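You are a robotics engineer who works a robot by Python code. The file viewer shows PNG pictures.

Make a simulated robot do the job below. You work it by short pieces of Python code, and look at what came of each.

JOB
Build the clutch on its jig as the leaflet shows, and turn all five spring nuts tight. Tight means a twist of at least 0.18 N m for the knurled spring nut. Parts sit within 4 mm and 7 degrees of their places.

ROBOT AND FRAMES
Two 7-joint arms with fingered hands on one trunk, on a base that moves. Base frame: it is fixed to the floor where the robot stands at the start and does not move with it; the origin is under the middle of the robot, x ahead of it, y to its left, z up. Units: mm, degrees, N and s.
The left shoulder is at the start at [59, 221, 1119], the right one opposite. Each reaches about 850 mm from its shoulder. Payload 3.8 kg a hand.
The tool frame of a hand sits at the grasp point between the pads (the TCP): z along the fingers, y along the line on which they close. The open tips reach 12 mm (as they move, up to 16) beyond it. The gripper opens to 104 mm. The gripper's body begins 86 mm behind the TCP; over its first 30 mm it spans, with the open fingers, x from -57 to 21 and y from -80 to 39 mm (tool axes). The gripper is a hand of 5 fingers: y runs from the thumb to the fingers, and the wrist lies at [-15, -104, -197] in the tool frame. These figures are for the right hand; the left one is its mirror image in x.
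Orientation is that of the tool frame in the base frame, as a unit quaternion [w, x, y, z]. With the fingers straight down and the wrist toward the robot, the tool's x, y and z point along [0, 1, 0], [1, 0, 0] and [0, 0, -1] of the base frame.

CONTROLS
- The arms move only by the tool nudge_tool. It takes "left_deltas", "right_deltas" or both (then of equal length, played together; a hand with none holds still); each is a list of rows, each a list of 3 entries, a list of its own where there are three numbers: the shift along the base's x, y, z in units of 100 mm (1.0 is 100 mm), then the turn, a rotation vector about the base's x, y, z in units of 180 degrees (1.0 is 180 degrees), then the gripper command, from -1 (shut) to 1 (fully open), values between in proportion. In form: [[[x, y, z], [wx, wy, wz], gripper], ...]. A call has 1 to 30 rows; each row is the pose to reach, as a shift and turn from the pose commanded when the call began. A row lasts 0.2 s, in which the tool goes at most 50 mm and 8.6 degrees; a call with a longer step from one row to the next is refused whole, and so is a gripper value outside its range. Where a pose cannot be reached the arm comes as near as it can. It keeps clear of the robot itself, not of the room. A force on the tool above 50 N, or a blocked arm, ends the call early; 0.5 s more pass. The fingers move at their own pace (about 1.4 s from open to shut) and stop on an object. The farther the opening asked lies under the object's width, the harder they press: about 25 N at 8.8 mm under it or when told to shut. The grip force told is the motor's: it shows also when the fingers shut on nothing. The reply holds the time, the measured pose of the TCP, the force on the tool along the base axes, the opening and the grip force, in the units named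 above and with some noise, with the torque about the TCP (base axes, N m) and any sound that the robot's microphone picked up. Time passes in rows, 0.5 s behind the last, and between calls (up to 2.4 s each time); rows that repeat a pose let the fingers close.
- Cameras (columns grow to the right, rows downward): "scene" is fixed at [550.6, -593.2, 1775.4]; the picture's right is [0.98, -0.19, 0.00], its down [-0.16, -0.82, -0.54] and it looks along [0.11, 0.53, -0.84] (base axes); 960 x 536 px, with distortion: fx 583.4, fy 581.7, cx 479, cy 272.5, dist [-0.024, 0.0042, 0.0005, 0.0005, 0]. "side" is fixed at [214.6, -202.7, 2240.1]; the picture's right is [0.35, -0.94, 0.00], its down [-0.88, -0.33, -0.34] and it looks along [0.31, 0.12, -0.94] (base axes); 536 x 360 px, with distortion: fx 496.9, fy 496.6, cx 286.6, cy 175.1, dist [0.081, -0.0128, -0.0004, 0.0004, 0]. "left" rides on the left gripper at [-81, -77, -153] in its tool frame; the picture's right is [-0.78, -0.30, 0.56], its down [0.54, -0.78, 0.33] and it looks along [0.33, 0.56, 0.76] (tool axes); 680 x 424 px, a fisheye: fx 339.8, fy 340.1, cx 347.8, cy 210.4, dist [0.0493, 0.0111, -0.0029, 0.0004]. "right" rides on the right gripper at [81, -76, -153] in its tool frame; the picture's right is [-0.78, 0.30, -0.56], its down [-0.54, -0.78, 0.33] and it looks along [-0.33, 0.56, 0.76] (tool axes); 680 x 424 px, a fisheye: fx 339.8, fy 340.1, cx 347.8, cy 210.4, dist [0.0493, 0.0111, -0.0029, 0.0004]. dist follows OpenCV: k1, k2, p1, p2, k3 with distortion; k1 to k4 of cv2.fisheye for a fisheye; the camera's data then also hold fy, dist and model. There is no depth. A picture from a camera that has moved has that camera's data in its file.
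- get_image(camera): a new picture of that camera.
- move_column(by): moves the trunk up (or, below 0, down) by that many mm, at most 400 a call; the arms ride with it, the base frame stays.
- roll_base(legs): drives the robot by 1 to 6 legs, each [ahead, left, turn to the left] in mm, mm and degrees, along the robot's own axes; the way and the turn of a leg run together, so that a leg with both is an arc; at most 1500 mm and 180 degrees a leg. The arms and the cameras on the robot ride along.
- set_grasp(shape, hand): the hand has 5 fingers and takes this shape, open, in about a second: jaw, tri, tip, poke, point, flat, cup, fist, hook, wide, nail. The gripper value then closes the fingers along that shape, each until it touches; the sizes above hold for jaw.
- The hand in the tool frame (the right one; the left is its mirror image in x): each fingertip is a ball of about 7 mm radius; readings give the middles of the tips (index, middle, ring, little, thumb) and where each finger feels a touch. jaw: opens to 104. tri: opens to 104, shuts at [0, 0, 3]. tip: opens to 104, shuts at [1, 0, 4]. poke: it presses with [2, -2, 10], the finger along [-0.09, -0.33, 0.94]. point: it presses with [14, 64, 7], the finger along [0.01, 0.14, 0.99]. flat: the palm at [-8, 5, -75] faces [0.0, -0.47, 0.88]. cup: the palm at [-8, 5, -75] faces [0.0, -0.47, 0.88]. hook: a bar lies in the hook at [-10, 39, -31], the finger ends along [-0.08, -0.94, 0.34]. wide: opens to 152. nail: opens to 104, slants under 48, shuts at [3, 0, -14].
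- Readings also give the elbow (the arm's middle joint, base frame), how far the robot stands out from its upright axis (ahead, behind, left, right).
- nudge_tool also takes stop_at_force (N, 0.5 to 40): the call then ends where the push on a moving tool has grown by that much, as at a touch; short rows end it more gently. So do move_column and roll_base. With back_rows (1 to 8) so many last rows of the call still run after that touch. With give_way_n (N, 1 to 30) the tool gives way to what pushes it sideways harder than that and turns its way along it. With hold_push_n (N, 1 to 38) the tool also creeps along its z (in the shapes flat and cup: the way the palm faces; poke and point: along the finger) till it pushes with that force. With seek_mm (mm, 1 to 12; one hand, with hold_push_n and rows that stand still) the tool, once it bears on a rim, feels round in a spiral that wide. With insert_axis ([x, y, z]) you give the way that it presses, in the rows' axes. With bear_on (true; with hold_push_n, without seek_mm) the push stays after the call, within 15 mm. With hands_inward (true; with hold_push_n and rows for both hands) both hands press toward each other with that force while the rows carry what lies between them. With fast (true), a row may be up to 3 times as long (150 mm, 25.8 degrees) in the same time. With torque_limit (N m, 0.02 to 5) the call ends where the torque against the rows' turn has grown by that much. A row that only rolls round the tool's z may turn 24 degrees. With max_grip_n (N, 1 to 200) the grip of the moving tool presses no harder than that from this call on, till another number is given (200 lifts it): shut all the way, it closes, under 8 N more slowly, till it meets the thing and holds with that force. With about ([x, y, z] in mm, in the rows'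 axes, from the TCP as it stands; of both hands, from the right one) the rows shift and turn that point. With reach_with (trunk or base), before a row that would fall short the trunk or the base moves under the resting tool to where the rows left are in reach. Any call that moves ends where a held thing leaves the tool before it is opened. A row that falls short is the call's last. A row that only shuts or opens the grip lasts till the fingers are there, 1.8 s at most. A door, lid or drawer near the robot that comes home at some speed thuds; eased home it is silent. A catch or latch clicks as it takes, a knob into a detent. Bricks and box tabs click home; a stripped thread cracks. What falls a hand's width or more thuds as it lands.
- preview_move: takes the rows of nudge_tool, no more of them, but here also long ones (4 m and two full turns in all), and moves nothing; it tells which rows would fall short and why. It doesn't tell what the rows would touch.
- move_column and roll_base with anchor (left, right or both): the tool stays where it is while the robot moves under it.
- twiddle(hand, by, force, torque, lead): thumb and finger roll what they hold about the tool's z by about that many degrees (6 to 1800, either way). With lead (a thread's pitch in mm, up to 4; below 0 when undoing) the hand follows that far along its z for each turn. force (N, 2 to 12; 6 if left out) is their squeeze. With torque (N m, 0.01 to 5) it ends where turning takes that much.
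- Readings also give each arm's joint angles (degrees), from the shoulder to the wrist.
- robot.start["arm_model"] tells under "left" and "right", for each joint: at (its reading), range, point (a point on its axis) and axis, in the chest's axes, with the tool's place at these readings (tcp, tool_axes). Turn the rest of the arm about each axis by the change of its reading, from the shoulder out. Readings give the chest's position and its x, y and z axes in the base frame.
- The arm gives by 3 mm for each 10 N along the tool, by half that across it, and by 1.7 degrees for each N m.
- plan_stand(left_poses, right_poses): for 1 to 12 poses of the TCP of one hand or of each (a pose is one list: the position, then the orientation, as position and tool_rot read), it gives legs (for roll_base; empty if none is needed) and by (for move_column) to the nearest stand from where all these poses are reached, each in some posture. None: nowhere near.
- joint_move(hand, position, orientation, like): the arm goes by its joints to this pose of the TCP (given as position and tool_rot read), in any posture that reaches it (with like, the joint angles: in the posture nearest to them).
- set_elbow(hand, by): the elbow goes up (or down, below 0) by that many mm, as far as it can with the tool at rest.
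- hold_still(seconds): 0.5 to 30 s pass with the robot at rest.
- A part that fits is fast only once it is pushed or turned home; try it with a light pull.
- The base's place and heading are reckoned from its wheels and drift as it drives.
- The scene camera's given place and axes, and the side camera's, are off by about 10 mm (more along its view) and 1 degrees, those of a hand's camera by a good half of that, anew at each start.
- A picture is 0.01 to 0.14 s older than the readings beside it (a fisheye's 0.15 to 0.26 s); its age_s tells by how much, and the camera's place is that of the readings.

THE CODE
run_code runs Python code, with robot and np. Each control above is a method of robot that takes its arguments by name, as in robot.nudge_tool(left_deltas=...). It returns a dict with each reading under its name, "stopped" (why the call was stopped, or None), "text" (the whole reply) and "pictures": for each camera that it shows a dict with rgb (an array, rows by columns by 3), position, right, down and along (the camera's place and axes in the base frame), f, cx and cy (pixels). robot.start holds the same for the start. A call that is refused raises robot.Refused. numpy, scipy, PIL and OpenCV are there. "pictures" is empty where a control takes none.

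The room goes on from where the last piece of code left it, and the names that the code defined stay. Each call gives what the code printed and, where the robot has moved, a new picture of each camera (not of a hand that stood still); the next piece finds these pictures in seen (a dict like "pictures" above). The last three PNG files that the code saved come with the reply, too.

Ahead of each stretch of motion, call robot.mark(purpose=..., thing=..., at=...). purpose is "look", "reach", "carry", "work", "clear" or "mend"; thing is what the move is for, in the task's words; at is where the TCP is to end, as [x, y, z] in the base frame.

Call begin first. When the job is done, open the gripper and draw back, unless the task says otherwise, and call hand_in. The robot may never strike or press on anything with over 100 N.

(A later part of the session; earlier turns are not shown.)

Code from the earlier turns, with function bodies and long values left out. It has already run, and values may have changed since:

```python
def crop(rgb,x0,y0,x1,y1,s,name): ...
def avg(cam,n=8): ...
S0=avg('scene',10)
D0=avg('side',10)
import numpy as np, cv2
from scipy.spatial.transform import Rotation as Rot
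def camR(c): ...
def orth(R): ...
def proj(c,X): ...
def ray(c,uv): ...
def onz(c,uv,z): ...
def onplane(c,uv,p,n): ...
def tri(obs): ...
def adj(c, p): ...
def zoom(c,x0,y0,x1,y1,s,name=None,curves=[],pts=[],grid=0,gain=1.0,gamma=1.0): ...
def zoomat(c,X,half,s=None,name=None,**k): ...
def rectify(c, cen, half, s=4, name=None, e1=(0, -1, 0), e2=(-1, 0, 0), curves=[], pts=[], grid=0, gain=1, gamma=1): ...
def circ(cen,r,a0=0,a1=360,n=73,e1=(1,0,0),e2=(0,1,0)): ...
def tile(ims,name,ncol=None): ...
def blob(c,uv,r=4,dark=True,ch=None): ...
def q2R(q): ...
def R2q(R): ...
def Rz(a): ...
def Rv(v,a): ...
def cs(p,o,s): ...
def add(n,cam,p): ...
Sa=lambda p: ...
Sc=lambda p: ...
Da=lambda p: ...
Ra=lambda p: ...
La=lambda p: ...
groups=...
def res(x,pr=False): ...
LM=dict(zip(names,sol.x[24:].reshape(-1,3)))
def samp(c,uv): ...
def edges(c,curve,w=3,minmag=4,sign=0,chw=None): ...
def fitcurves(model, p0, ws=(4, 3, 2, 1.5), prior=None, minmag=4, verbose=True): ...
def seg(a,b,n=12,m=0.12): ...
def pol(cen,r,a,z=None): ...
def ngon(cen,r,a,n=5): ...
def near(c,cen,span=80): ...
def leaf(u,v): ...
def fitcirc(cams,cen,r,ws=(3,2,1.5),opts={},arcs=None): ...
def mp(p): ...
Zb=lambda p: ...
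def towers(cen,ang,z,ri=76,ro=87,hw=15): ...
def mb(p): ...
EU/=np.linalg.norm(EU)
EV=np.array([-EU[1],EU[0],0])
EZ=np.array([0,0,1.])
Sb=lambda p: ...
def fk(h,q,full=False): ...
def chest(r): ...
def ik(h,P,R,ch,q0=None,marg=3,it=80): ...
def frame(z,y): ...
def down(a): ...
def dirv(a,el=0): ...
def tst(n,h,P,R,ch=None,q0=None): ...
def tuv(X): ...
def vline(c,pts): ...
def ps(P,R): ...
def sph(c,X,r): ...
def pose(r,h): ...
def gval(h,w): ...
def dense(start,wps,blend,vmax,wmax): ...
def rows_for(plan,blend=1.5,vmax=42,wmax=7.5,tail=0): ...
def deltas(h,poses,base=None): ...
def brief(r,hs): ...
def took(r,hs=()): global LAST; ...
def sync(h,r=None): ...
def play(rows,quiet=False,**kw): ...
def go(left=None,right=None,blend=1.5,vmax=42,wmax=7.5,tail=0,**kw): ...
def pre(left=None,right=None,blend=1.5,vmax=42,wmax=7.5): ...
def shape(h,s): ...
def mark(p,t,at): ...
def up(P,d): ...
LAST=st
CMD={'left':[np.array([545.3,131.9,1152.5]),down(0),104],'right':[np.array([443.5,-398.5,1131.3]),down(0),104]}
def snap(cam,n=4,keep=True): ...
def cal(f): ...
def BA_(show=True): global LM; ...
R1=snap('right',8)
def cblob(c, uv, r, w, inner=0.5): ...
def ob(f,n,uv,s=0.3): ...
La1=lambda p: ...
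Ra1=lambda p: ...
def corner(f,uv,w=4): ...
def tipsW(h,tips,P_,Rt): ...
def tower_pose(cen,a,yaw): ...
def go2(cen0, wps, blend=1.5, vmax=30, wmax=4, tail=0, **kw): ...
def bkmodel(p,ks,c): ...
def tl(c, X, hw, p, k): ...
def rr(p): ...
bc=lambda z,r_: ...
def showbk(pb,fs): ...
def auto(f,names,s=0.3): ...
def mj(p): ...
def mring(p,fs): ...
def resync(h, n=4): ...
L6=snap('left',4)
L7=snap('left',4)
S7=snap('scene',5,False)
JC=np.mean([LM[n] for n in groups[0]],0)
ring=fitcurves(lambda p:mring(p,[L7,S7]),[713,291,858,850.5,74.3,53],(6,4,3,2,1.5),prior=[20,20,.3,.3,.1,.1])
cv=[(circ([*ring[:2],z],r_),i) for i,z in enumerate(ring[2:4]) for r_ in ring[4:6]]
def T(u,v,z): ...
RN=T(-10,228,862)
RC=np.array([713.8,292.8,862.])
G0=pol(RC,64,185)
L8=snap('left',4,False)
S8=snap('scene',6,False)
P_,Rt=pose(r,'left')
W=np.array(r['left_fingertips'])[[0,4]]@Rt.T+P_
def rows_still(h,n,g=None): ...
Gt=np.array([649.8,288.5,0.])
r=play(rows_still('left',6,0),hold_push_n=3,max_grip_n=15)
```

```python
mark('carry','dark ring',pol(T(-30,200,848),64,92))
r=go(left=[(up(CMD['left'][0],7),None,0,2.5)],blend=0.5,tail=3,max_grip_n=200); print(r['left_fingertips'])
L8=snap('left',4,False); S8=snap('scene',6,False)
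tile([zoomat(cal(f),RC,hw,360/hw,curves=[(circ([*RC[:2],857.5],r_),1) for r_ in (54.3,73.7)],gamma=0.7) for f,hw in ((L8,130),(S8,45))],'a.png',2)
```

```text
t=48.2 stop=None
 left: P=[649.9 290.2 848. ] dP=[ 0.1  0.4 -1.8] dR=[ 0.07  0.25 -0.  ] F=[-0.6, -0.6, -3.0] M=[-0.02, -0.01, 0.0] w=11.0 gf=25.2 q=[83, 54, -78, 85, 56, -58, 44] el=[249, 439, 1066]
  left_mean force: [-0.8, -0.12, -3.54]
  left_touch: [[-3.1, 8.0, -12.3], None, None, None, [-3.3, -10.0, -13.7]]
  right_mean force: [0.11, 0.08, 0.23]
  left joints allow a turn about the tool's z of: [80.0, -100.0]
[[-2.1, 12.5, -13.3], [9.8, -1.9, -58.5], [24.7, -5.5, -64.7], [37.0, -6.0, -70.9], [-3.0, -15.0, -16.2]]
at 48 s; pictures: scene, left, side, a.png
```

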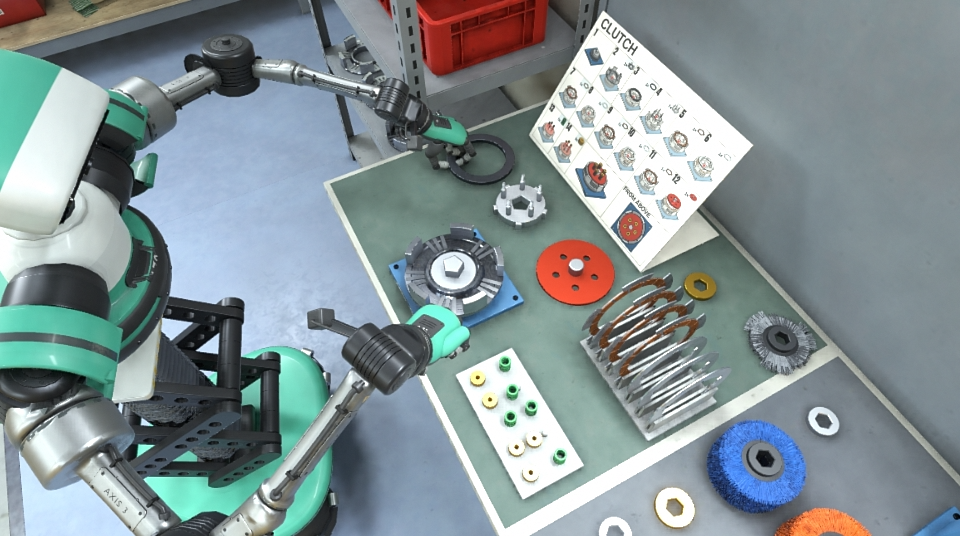

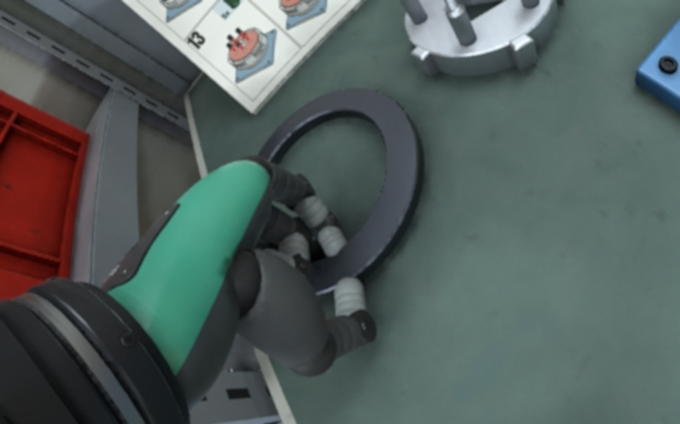

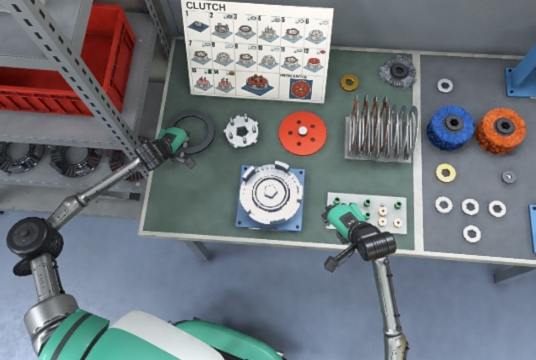

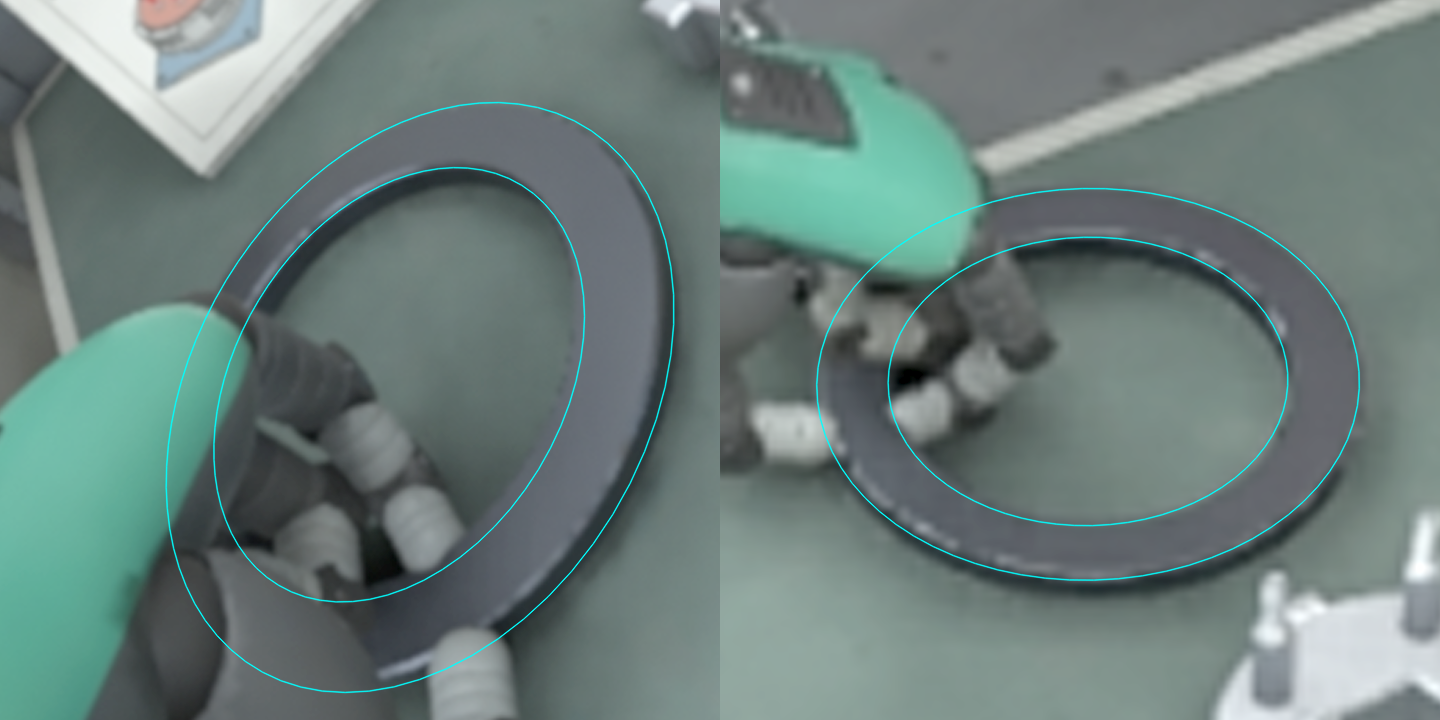

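```python
P0=CMD['left'][0].copy(); Pe=np.array([465,136.5,P0[2]]); hd=np.degrees(np.arctan2(*(P0-Pe)[[1,0]])); Ld=np.linalg.norm(Pe-P0)
wps=[]
for s_ in np.linspace(0,Ld,7)[1:]:
    ph=2*np.degrees(np.arctan(np.tan(np.radians(hd-5)/2)*np.exp(-s_/138))); wps.append((P0+(Pe-P0)*s_/Ld,down(hd-ph),0,16))
wps.append((up(Pe,-5.5),None,0,4))
mark('carry','dark ring',up(Pe,-5.5))
r=go(left=wps,blend=1.5,tail=1); print(r['left_fingertips'])
```

```text
t=52.3 stop=None
 left: P=[466.1 137.1 844.6] dP=[1.1 0.6 0.3] dR=[ 0.12  0.46 -0.22] F=[-0.7, -0.8, -2.1] M=[0.04, -0.08, -0.02] w=10.9 gf=24.9 q=[79, 45, -83, 124, 38, -104, 106] el=[274, 407, 1040]
  left_touch: [[-3.0, 8.7, -11.7], None, None, None, [-2.5, -10.2, -13.1]]
  left joints allow a turn about the tool's z of: [260.0, -70.0]
[[-3.3, 12.3, -13.1], [9.8, -1.9, -58.5], [24.7, -5.5, -64.7], [37.0, -6.0, -70.9], [-3.0, -15.0, -16.2]]
at 52 s; pictures: scene, left, side
```

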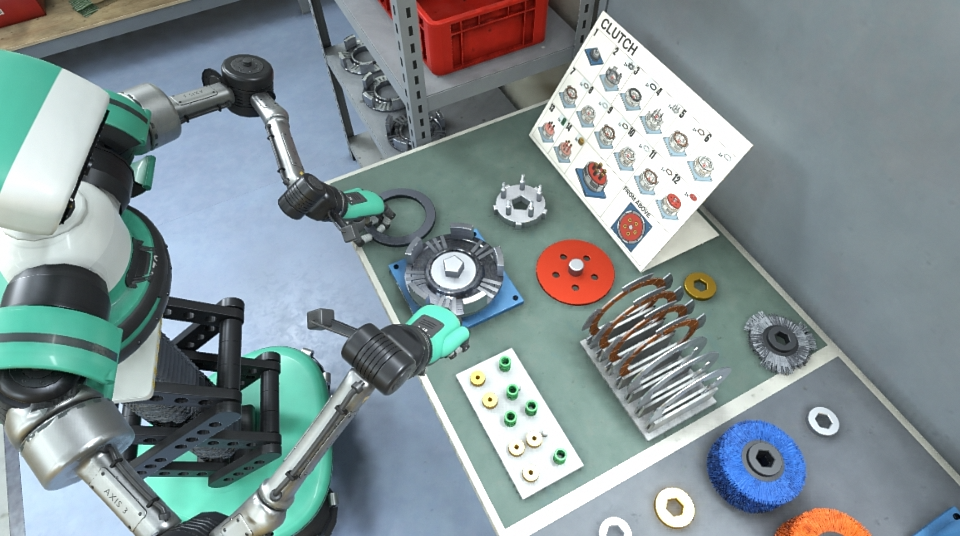

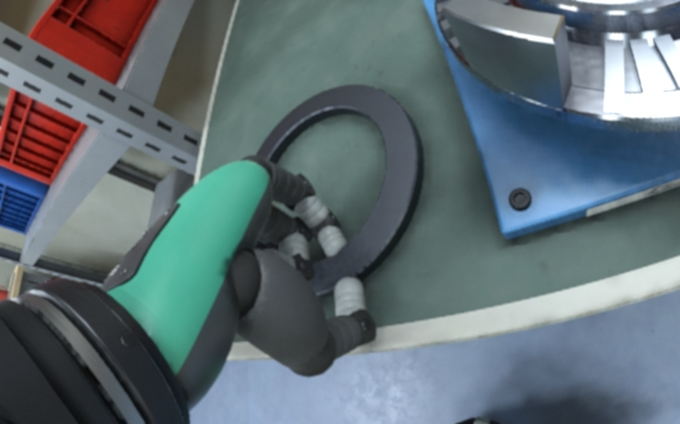

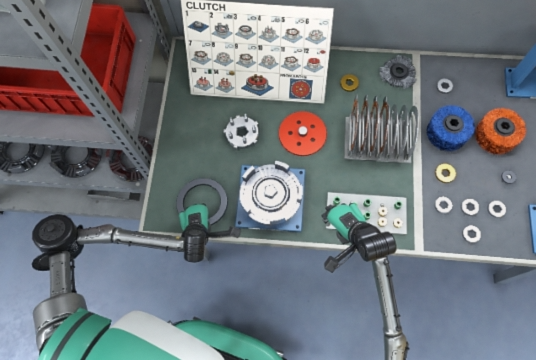

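```python
L9=snap('left',4); auto(L9,['b_nl','j_nl'])
for f,pts in ((L9,[(5,57),(195,133),(5,84),(190,173)]),(S0,[(391,3),(408,140),(416,3),(429,135)]),(D0,[(8,3),(128,160),(36,3),(138,140)]),(R1,[(325,2),(275,77),(368,2),(318,70)])):
    c=cal(f); print(f['name'],c['position'],vline(c,pts))
import itertools
G=np.stack(np.meshgrid(np.arange(500,700,2.),np.arange(330,520,2.)),-1).reshape(-1,2); ok=np.ones(len(G),bool)
for f,pts in ((L9,[(5,57),(195,133),(5,84),(190,173)]),(S0,[(391,3),(408,140),(416,3),(429,135)]),(D0,[(8,3),(128,160),(36,3),(138,140)])):
    c=cal(f); a=vline(c,pts); g=np.degrees(np.arctan2(*(G-c['position'][:2]).T[::-1])); ok&=(g>a.min())&(g<a.max())
U=tuv(np.c_[G[ok],np.zeros(ok.sum())]); print(G[ok].min(0),G[ok].max(0),U.min(0),U.max(0))
```

```text
b_nl [-1.7 -0.5]; j_nl [-2.  -2.7]; 
left [ 447.64   23.59 1001.59] [69.69 66.32 72.9  72.89]
scene [ 547.42 -599.61 1776.13] [88.44 88.85 85.87 86.05]
side [ 210.43 -207.01 2246.54] [59.96 60.82 57.06 56.32]
right [ 366.94  144.69 1080.58] [54.61 54.28 48.71 47.69]
[568. 330.] [628. 518.] [ 65.77 338.31   0.  ] [176.59 504.99   0.  ]
at 52 s; pictures: none, as the robot has not moved
```

```python
RN=T(-48,216,0); Rl=down(16.5); Pe=RN-64*Rl[:,1]+2.5*Rl[:,0]+np.array([0,0,CMD['left'][0][2]])
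mark('carry','dark ring',Pe)
r=go(left=[((CMD['left'][0]+Pe)/2+[0,0,4],down(25),0,12),(up(Pe,-1),Rl,0,12)],blend=0.7,tail=1,wmax=4)
AL,AR=92.0,-96.0
def nailpose(h,cen,a,z,rad=64):
    R=down(a+180); P=pol([cen[0],cen[1],z],rad,a)+R[:,0]*(2.5 if h=='left' else -2.5)+R[:,1]*1.0; return P,R
PL,RL=nailpose('left',RN,AL,843,64); PR,RR=nailpose('right',RN,AR,843,64)
mark('reach','dark ring',PL)
r=go(left=[(None,None,32)],blend=0.1,tail=1,quiet=True)
shape('right','nail')
r=go(left=[(up(Pe,28),None,32,15),(pol(up(RN,880),75,145),down(-35),32),(up(PL,28)-8*RL[:,1],RL,32),(up(PL,16),None,32,10)],
     right=[([520,-60,1000],down(65),50),(up(PR,130)-30*RR[:,1],RR,32),(up(PR,50)-8*RR[:,1],None,32,25),(up(PR,16),None,32,12)],tail=1)
print(r['left_fingertips'],r['right_fingertips'])
```

```text
t=53.7 stop=None
 left: P=[437.  162.7 845.1] dP=[ 2.29 -0.76  1.8 ] dR=[ 0.09 -0.07 -0.24] F=[3.0, -1.2, 3.0] M=[-0.02, -0.09, -0.01] w=11.1 gf=25.1 q=[78, 60, -84, 135, 36, -90, 92] el=[223, 457, 1055]
  left_touch: [[-2.5, 9.6, -11.2], None, None, None, [-3.1, -10.4, -15.3]]
  left joints allow a turn about the tool's z of: [250.0, -80.0]
t=62.1 stop=None
 left: P=[497.1 241.4 857.3] dP=[ 0.02 -0.89 -1.7 ] dR=[ 0.24 -0.34  0.06] F=[-0.4, 0.2, 0.1] M=[0.0, -0.01, 0.01] w=31.9 gf=0.1 q=[81, 65, -76, 94, 115, -70, -67] el=[203, 472, 1074]
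 right: P=[492.5 115.1 860.1] dP=[-0.18 -1.22  1.1 ] dR=[ 0.11 -0.12 -0.19] F=[0.0, -0.1, 0.1] M=[-0.03, 0.02, 0.0] w=33.1 gf=0.0 q=[69, 12, -61, 85, 71, -72, -24] el=[316, -255, 981]
  left joints allow a turn about the tool's z of: [120.0, -210.0]
  right joints allow a turn about the tool's z of: [160.0, -70.0]
[[-2.6, 23.0, -14.3], [9.1, -3.1, -47.7], [25.1, -7.3, -55.2], [37.0, -7.8, -61.9], [-1.5, -23.8, -15.5]] [[1.8, 23.3, -13.9], [-8.7, -3.9, -46.1], [-25.5, -7.4, -56.3], [-35.8, -8.4, -61.5], [1.9, -23.6, -14.9]]
at 62 s; pictures: scene, right, left, side
```

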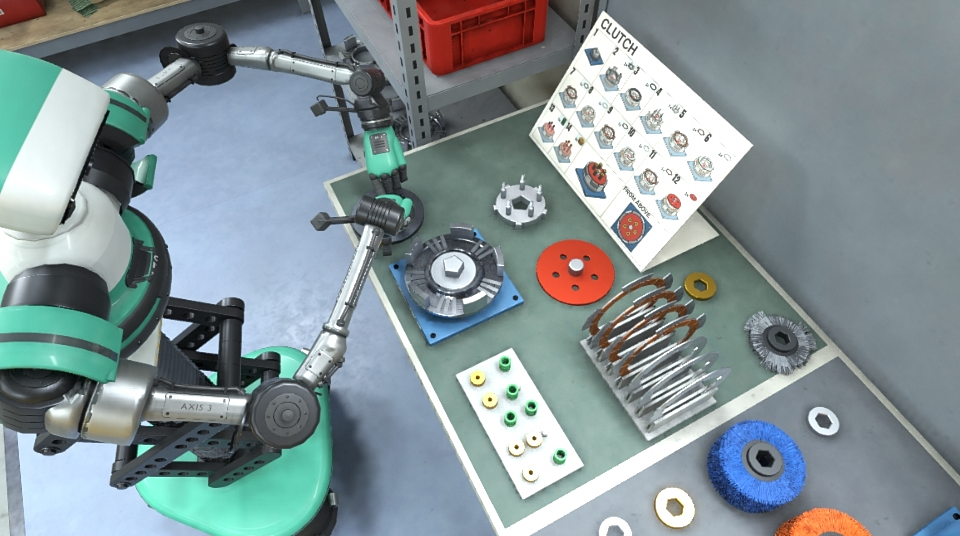

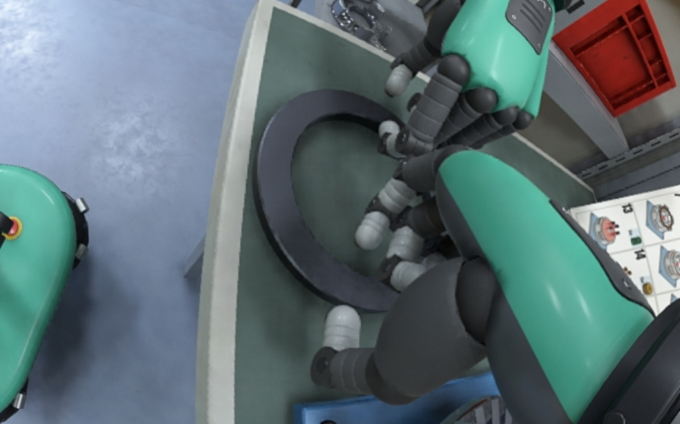

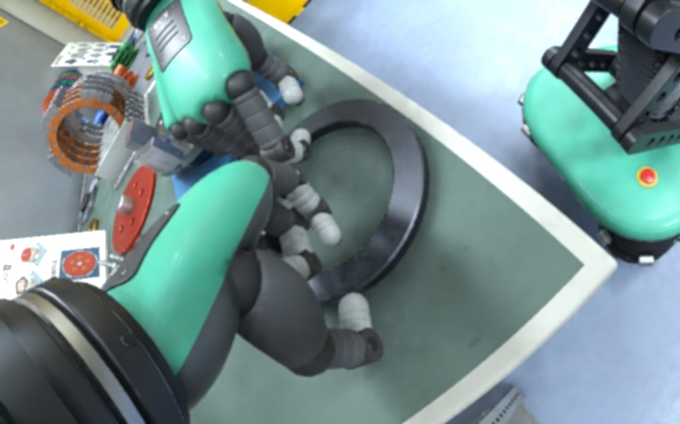

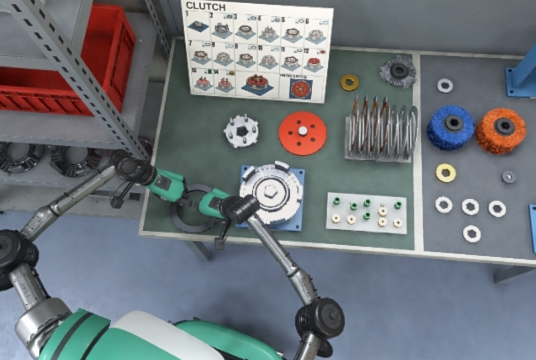

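```python
L10=snap('left',4); R10=snap('right',5); S10=snap('scene',5,False)
auto(L10,['mat_nl']); auto(R10,['mat_nl'])
BA_(); JC=np.mean([LM[n] for n in groups[0]],0)
def mring2(p,c,a0,a1,zt=857.5):
    return [(c,circ([p[0],p[1],zt],54.3,a0,a1,40))]
for f,(a0,a1) in ((L10,(100,280)),(R10,(90,260))):
    c=cal(f); a,b=near(c,RN,60)
    fitcurves(lambda p:[(c,circ([p[0],p[1],857],54.3,a,b,30),{'chw':[0,1,0]}),(c,circ([p[0],p[1],851],73.9,a,b,30),{'chw':[0,1,0]}),(c,circ([p[0],p[1],857],73.7,*((230,280) if f is L10 else (90,140)),15),{'chw':[0,1,0]})],RN[:2],(8,5,3,2))
print(RN)
cv=[(circ([*RN[:2],z],r_),i) for i,z in enumerate((857.5,850.5)) for r_ in (54.3,73.7)]
tile([zoomat(cal(f),up(RN,858),hw,360/hw,curves=cv,gamma=0.7) for f,hw in ((L10,130),(R10,140))],'a.png',2)
```

```text
mat_nl [-3.5  0.2]; 
mat_nl [0.2 0.7]; 
scene [-2.64  5.97 -4.16  0.6  -0.59  0.41] +- [2.22 2.45 1.92 0.12 0.11 0.1 ]
side [ 2.71  3.21 -7.33  0.35  0.17 -0.05] +- [4.2  4.54 2.31 0.18 0.16 0.09]
left [ 0.5  -2.21 -6.1  -0.14  0.05  0.55] +- [0.73 0.64 1.32 0.11 0.11 0.1 ]
right [ 2.96 -1.02 14.19 -0.36 -0.06  0.29] +- [0.7  0.75 1.27 0.12 0.09 0.09]
frame devs [[ 0.29  0.18  0.04 -0.01  0.05  0.02]
 [ 0.29  0.29 -0.23 -0.03  0.04  0.01]
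 [ 0.17 -0.06 -0.12  0.    0.02 -0.01]
 [-0.08 -0.11 -0.09  0.03 -0.02 -0.  ]]
jig [603.95 -14.85 859.8 ] +- [0.78 0.65 1.3 ]
fit [496.61 180.78] n 63 med 0.32 inl 0.75
fit [498.91 177.02] n 60 med 0.5 inl 0.58
[496.78 179.24   0.  ]
at 62 s; pictures: a.png
```

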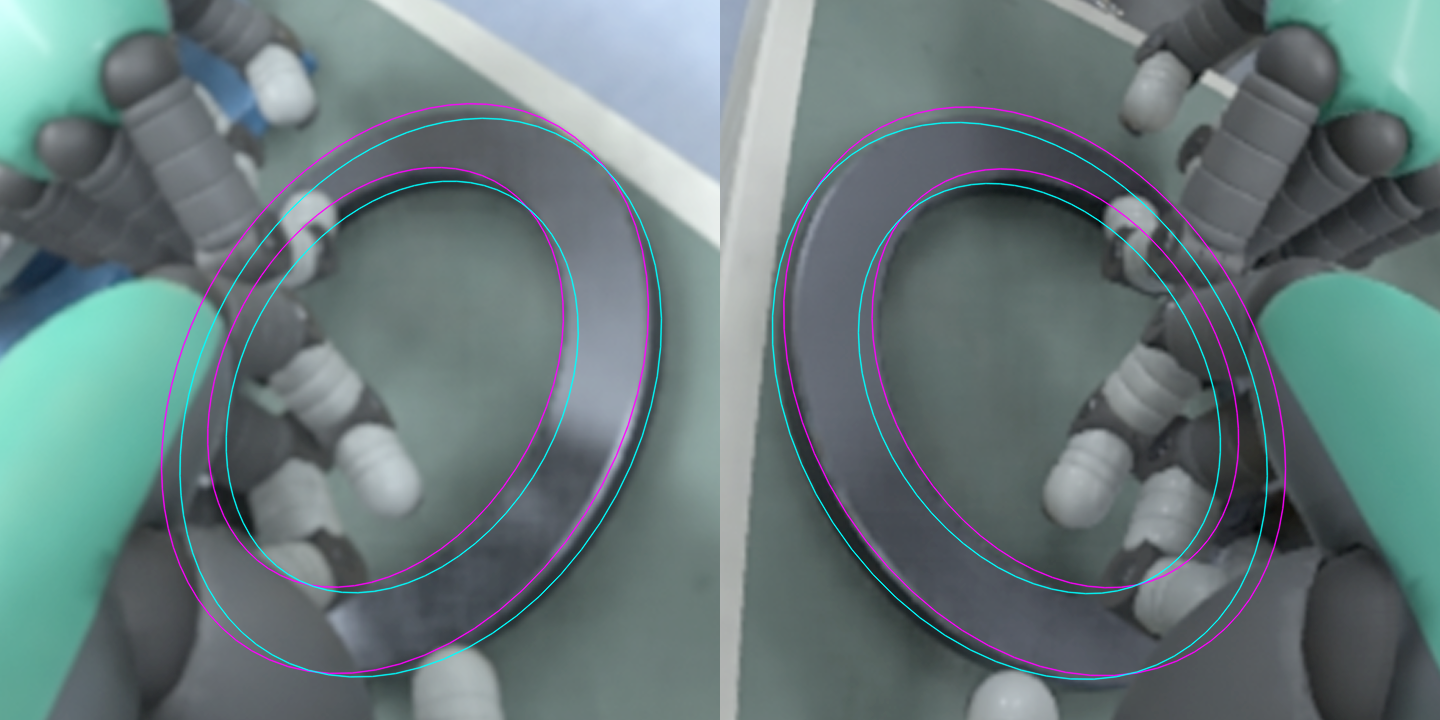

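```python
RN=np.array([498,179,0.]); AL,AR=91.8,-95.8
PL,RL=nailpose('left',RN,AL,843,64); PR,RR=nailpose('right',RN,AR,843,64)
bL=np.array([0,-0.7,-1.2]); bR=np.array([-0.1,-1.0,1.0])
CMD['left'][0]=CMD['left'][0]+bL; CMD['right'][0]=CMD['right'][0]+bR
mark('reach','dark ring',PL)
r=go(left=[(up(PL,1.5),RL,31,5)],right=[(up(PR,1.5),RR,31,5)],blend=0.5,stop_at_force=3)
rows={**rows_still('left',3),**rows_still('right',3)}
rows={h:p+[(p[0][0],p[0][1],0)]*6 for h,p in rows.items()}
r=play(rows,hold_push_n=3); print(r['left_fingertips'],r['right_fingertips'])
```

```text
t=63.4 stop=None
 left: P=[499.  241.8 844.5] dP=[ 0.48 -0.25 -0.  ] dR=[ 0.23 -0.34  0.26] F=[0.5, 0.6, 0.5] M=[0.0, 0.0, -0.01] w=31.9 gf=0.0 q=[80, 64, -76, 93, 115, -69, -68] el=[203, 471, 1070]
 right: P=[492.3 116.9 844.4] dP=[-1.82  0.83 -0.1 ] dR=[ 0.11 -0.01  0.07] F=[0.0, 0.8, -0.1] M=[0.01, 0.01, 0.01] w=30.6 gf=0.0 q=[68, 12, -62, 84, 71, -71, -25] el=[316, -255, 974]
  left joints allow a turn about the tool's z of: [120.0, -210.0]
  right joints allow a turn about the tool's z of: [160.0, -70.0]
t=66.9 stop=None
 left: P=[498.6 242.1 844.5] dP=[ 0.08  0.05 -0.  ] dR=[ 0.12 -0.34  0.15] F=[0.1, 0.8, 2.8] M=[-0.08, 0.03, -0.04] w=13.0 gf=24.9 q=[80, 64, -76, 92, 115, -69, -68] el=[205, 469, 1069]
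 right: P=[492.3 116.5 844.2] dP=[-1.82  0.43 -0.3 ] dR=[ 0.11 -0.01  0.07] F=[-0.7, -3.0, 3.3] M=[0.02, 0.0, 0.04] w=12.3 gf=24.9 q=[68, 12, -61, 84, 71, -71, -25] el=[312, -254, 972]
  left_mean force: [0.34, -0.54, 2.84]
  left_touch: [[-0.2, 8.7, -7.5], None, None, None, [-0.4, -11.0, -11.0]]
  right_mean force: [0.32, 0.11, 3.18]
  right_touch: [[0.0, 7.2, -7.9], None, None, None, [0.9, -11.1, -8.4]]
  left joints allow a turn about the tool's z of: [120.0, -210.0]
  right joints allow a turn about the tool's z of: [160.0, -70.0]
[[-5.1, 14.2, -12.2], [8.9, -2.5, -59.2], [25.0, -5.8, -65.1], [36.5, -6.4, -69.8], [-2.2, -15.8, -14.5]] [[3.8, 13.4, -13.8], [-9.4, -3.2, -59.9], [-26.1, -4.1, -66.5], [-37.2, -4.9, -71.3], [3.5, -17.3, -13.7]]
at 67 s; pictures: scene, right, left, side
```

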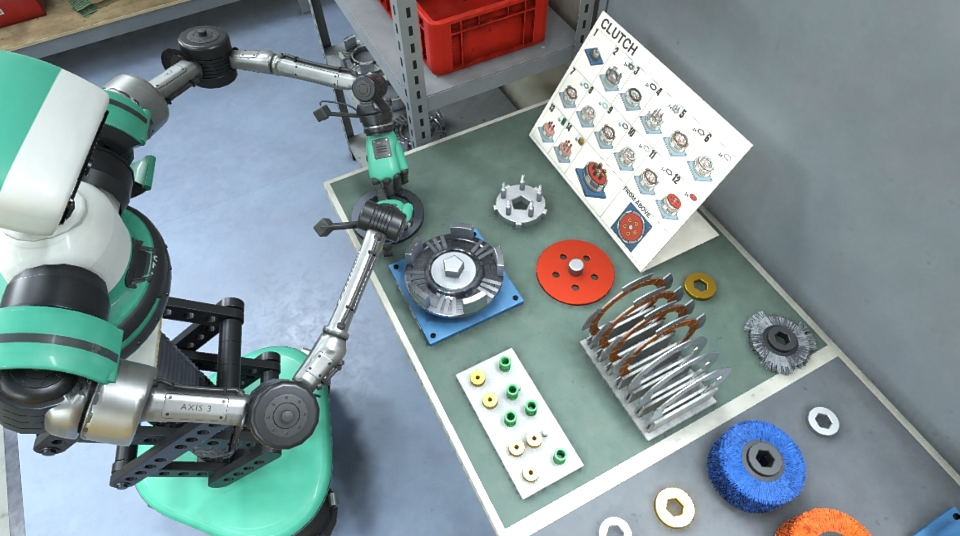

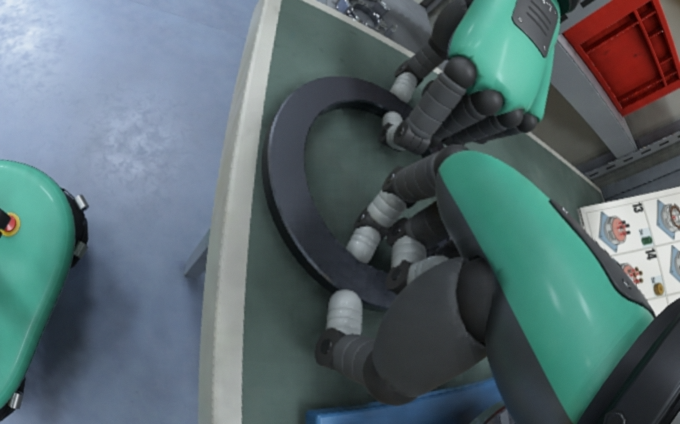

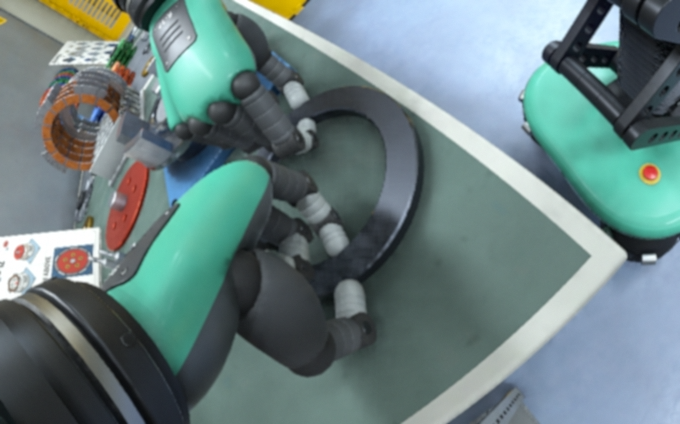

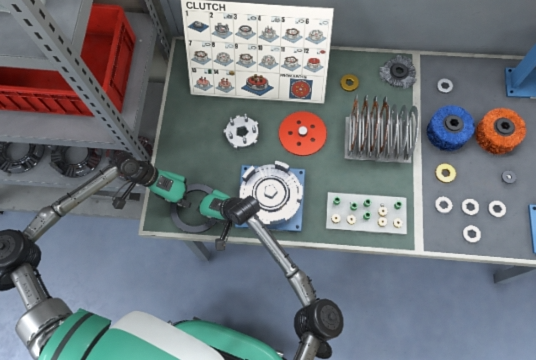

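```python
mark('carry','dark ring',pol([JC[0],JC[1],895],64,AL))
r=go2(up(RN,850),[(up(RN,872),None,None,7)],blend=0.7,tail=2); print(r['left_fingertips'],r['right_fingertips'])
def ringcurves(p,z,r_,a=0,b=360,n=73):
    Q=Rot.from_rotvec(np.radians([p[3],p[4],0])).as_matrix(); return circ([0,0,z],r_,a,b,n)@Q.T+p[:3]
def fitring(fs,p0,ws=(6,4,3,2)):
    def m(p):
        o=[]; g={'chw':[0,1,0]}
        for f in fs:
            c=cal(f); a,b=near(c,p0[:3],60)
            o+=[(c,ringcurves(p,6.5,54.3,a,b,30),g),(c,ringcurves(p,0.5,73.9,a,b,30),g),(c,ringcurves(p,0.5,54.3,a+180,b+180,30),g),(c,ringcurves(p,6.8,73.7,a+180,b+180,30),g)]
        return o
    p=fitcurves(m,p0,ws)
    cv=[(ringcurves(p,z,r_),i) for i,z in enumerate((7,0)) for r_ in (54.3,73.7)]
    tile([zoomat(cal(f),p[:3],hw,360/hw,curves=cv,gamma=0.7) for f,hw in zip(fs,(130,140,50))],'a.png',2)
    return p
fs=[snap('left',4,False),snap('right',5,False),snap('scene',5,False)]
pr=fitring(fs,[*RN[:2],870,0,0])
```

```text
t=68.7 stop=None
 left: P=[499.2 242.  863. ] dP=[ 0.6 -0.1 -3.5] dR=[-0.12  0.23 -0.23] F=[-0.4, 0.8, -2.7] M=[-0.14, 0.02, -0.04] w=12.2 gf=24.5 q=[81, 65, -75, 93, 115, -71, -67] el=[205, 472, 1074]
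 right: P=[493.5 116.3 865.9] dP=[ 1.2 -0.2 -0.3] dR=[-0.11  0.12  0.  ] F=[0.4, -2.3, -4.4] M=[0.0, -0.01, 0.01] w=11.0 gf=25.3 q=[70, 11, -60, 85, 72, -73, -24] el=[319, -254, 980]
  left_mean force: [-0.23, 1.34, -2.46]
  left_touch: [[0.1, 9.3, -8.6], None, None, None, [-0.6, -10.8, -10.7]]
  right_mean force: [0.25, -1.13, -3.71]
  right_touch: [[0.3, 8.3, -8.2], None, None, None, [-0.3, -11.0, -9.4]]
  left joints allow a turn about the tool's z of: [120.0, -210.0]
  right joints allow a turn about the tool's z of: [110.0, -70.0]
[[-4.2, 13.2, -13.0], [8.9, -2.5, -59.2], [25.8, -5.5, -64.9], [36.5, -6.4, -69.8], [-2.4, -16.0, -13.8]] [[3.9, 12.5, -12.4], [-9.4, -3.2, -59.9], [-26.1, -4.1, -66.5], [-36.6, -4.7, -71.5], [3.0, -16.1, -13.4]]
fit [500.17 179.05 868.06  -0.17   0.76] n 194 med 0.83 inl 0.46
at 69 s; pictures: scene, right, left, side, a.png
```

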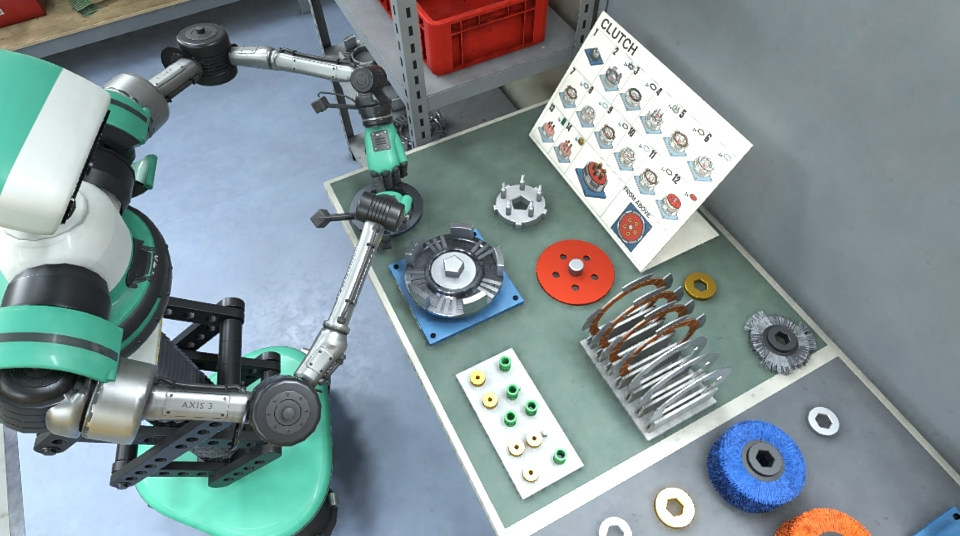

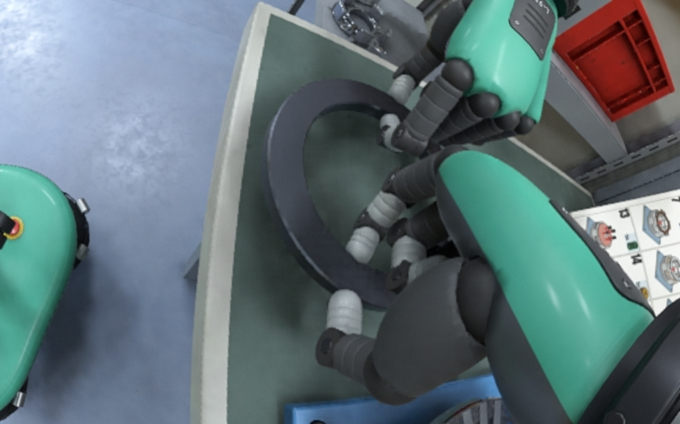

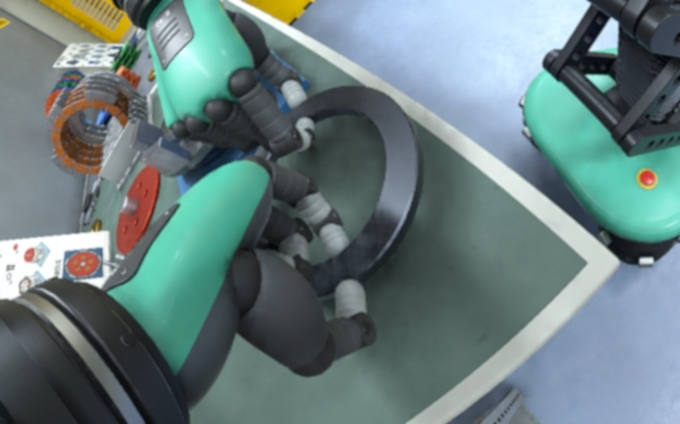

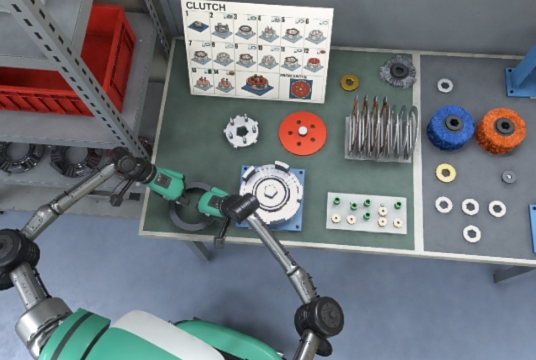

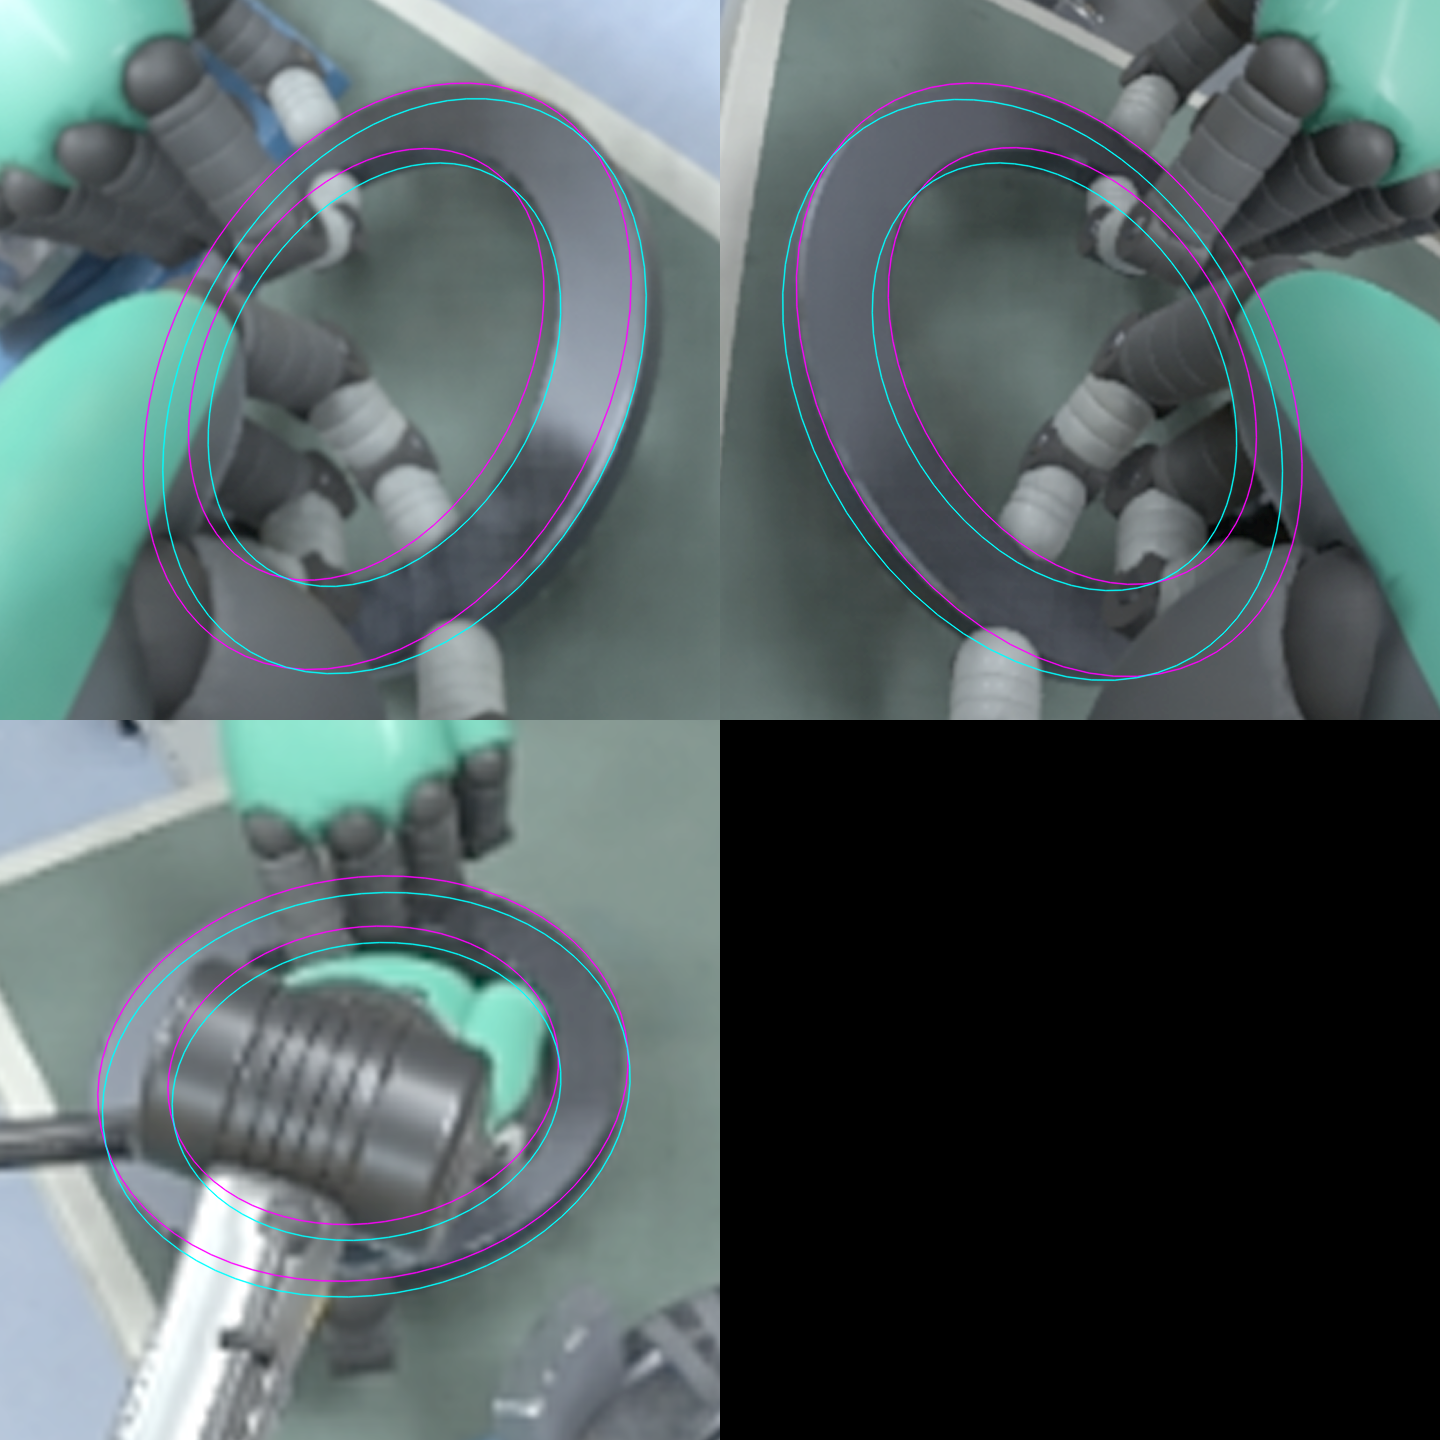

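```python
C1=np.array([499,179,870.]); BKC=np.array([604.4,-15.3,0])
r=go2(C1,[(up(C1,72),None,None,22),(up(BKC,942),None,None,28),(up(BKC,932),None,None,8)],blend=1.5,tail=2); print(r['left_fingertips'],r['right_fingertips'])
fs=[snap('left',4),snap('right',5),snap('scene',5,False),snap('side',5,False)]
p=np.array([*BKC[:2],932,0,0])
cv=[(ringcurves(p,z,r_),i) for i,z in enumerate((8,0)) for r_ in (54.3,73.7)]+[(t,2) for t in towers(BKC,-2.1,926,77.6,89.1,14.35)]
tile([zoomat(cal(f),p[:3],hw,360/hw,curves=cv,gamma=0.7) for f,hw in zip(fs,(150,160,60,40))],'a.png',2)
```

```text
t=72.0 stop=None
 left: P=[602.9  47.2 924.7] dP=[-1.1 -0.6 -3.8] dR=[-0.12  0.23 -0.23] F=[-0.5, 0.8, -3.2] M=[-0.13, 0.04, -0.12] w=12.0 gf=25.4 q=[92, 25, -75, 63, 108, -74, -55] el=[337, 321, 1087]
 right: P=[598.1 -79.3 929.2] dP=[ 0.4 -1.5  1. ] dR=[0.01 0.11 0.  ] F=[0.1, -0.6, -3.4] M=[0.05, 0.02, 0.01] w=10.9 gf=24.8 q=[76, 25, -47, 70, 86, -87, -49] el=[319, -322, 1028]
  left_mean force: [-1.15, 0.51, -2.16]
  left_touch: [[0.5, 9.3, -6.6], None, None, None, [-1.7, -9.6, -11.2]]
  right_mean force: [1.18, -0.6, -4.27]
  right_touch: [[-0.2, 8.2, -8.0], None, None, None, [-0.4, -10.3, -8.9]]
  left joints allow a turn about the tool's z of: [30.0, -190.0]
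  right joints allow a turn about the tool's z of: [200.0, -40.0]
[[-3.0, 13.8, -13.1], [8.9, -2.5, -59.2], [25.8, -5.5, -64.9], [36.5, -6.4, -69.8], [-2.6, -16.0, -15.1]] [[3.9, 12.5, -12.4], [-9.4, -3.2, -59.9], [-26.1, -4.1, -66.5], [-36.6, -4.7, -71.5], [3.0, -16.1, -13.4]]
at 72 s; pictures: scene, right, left, side, a.png
```

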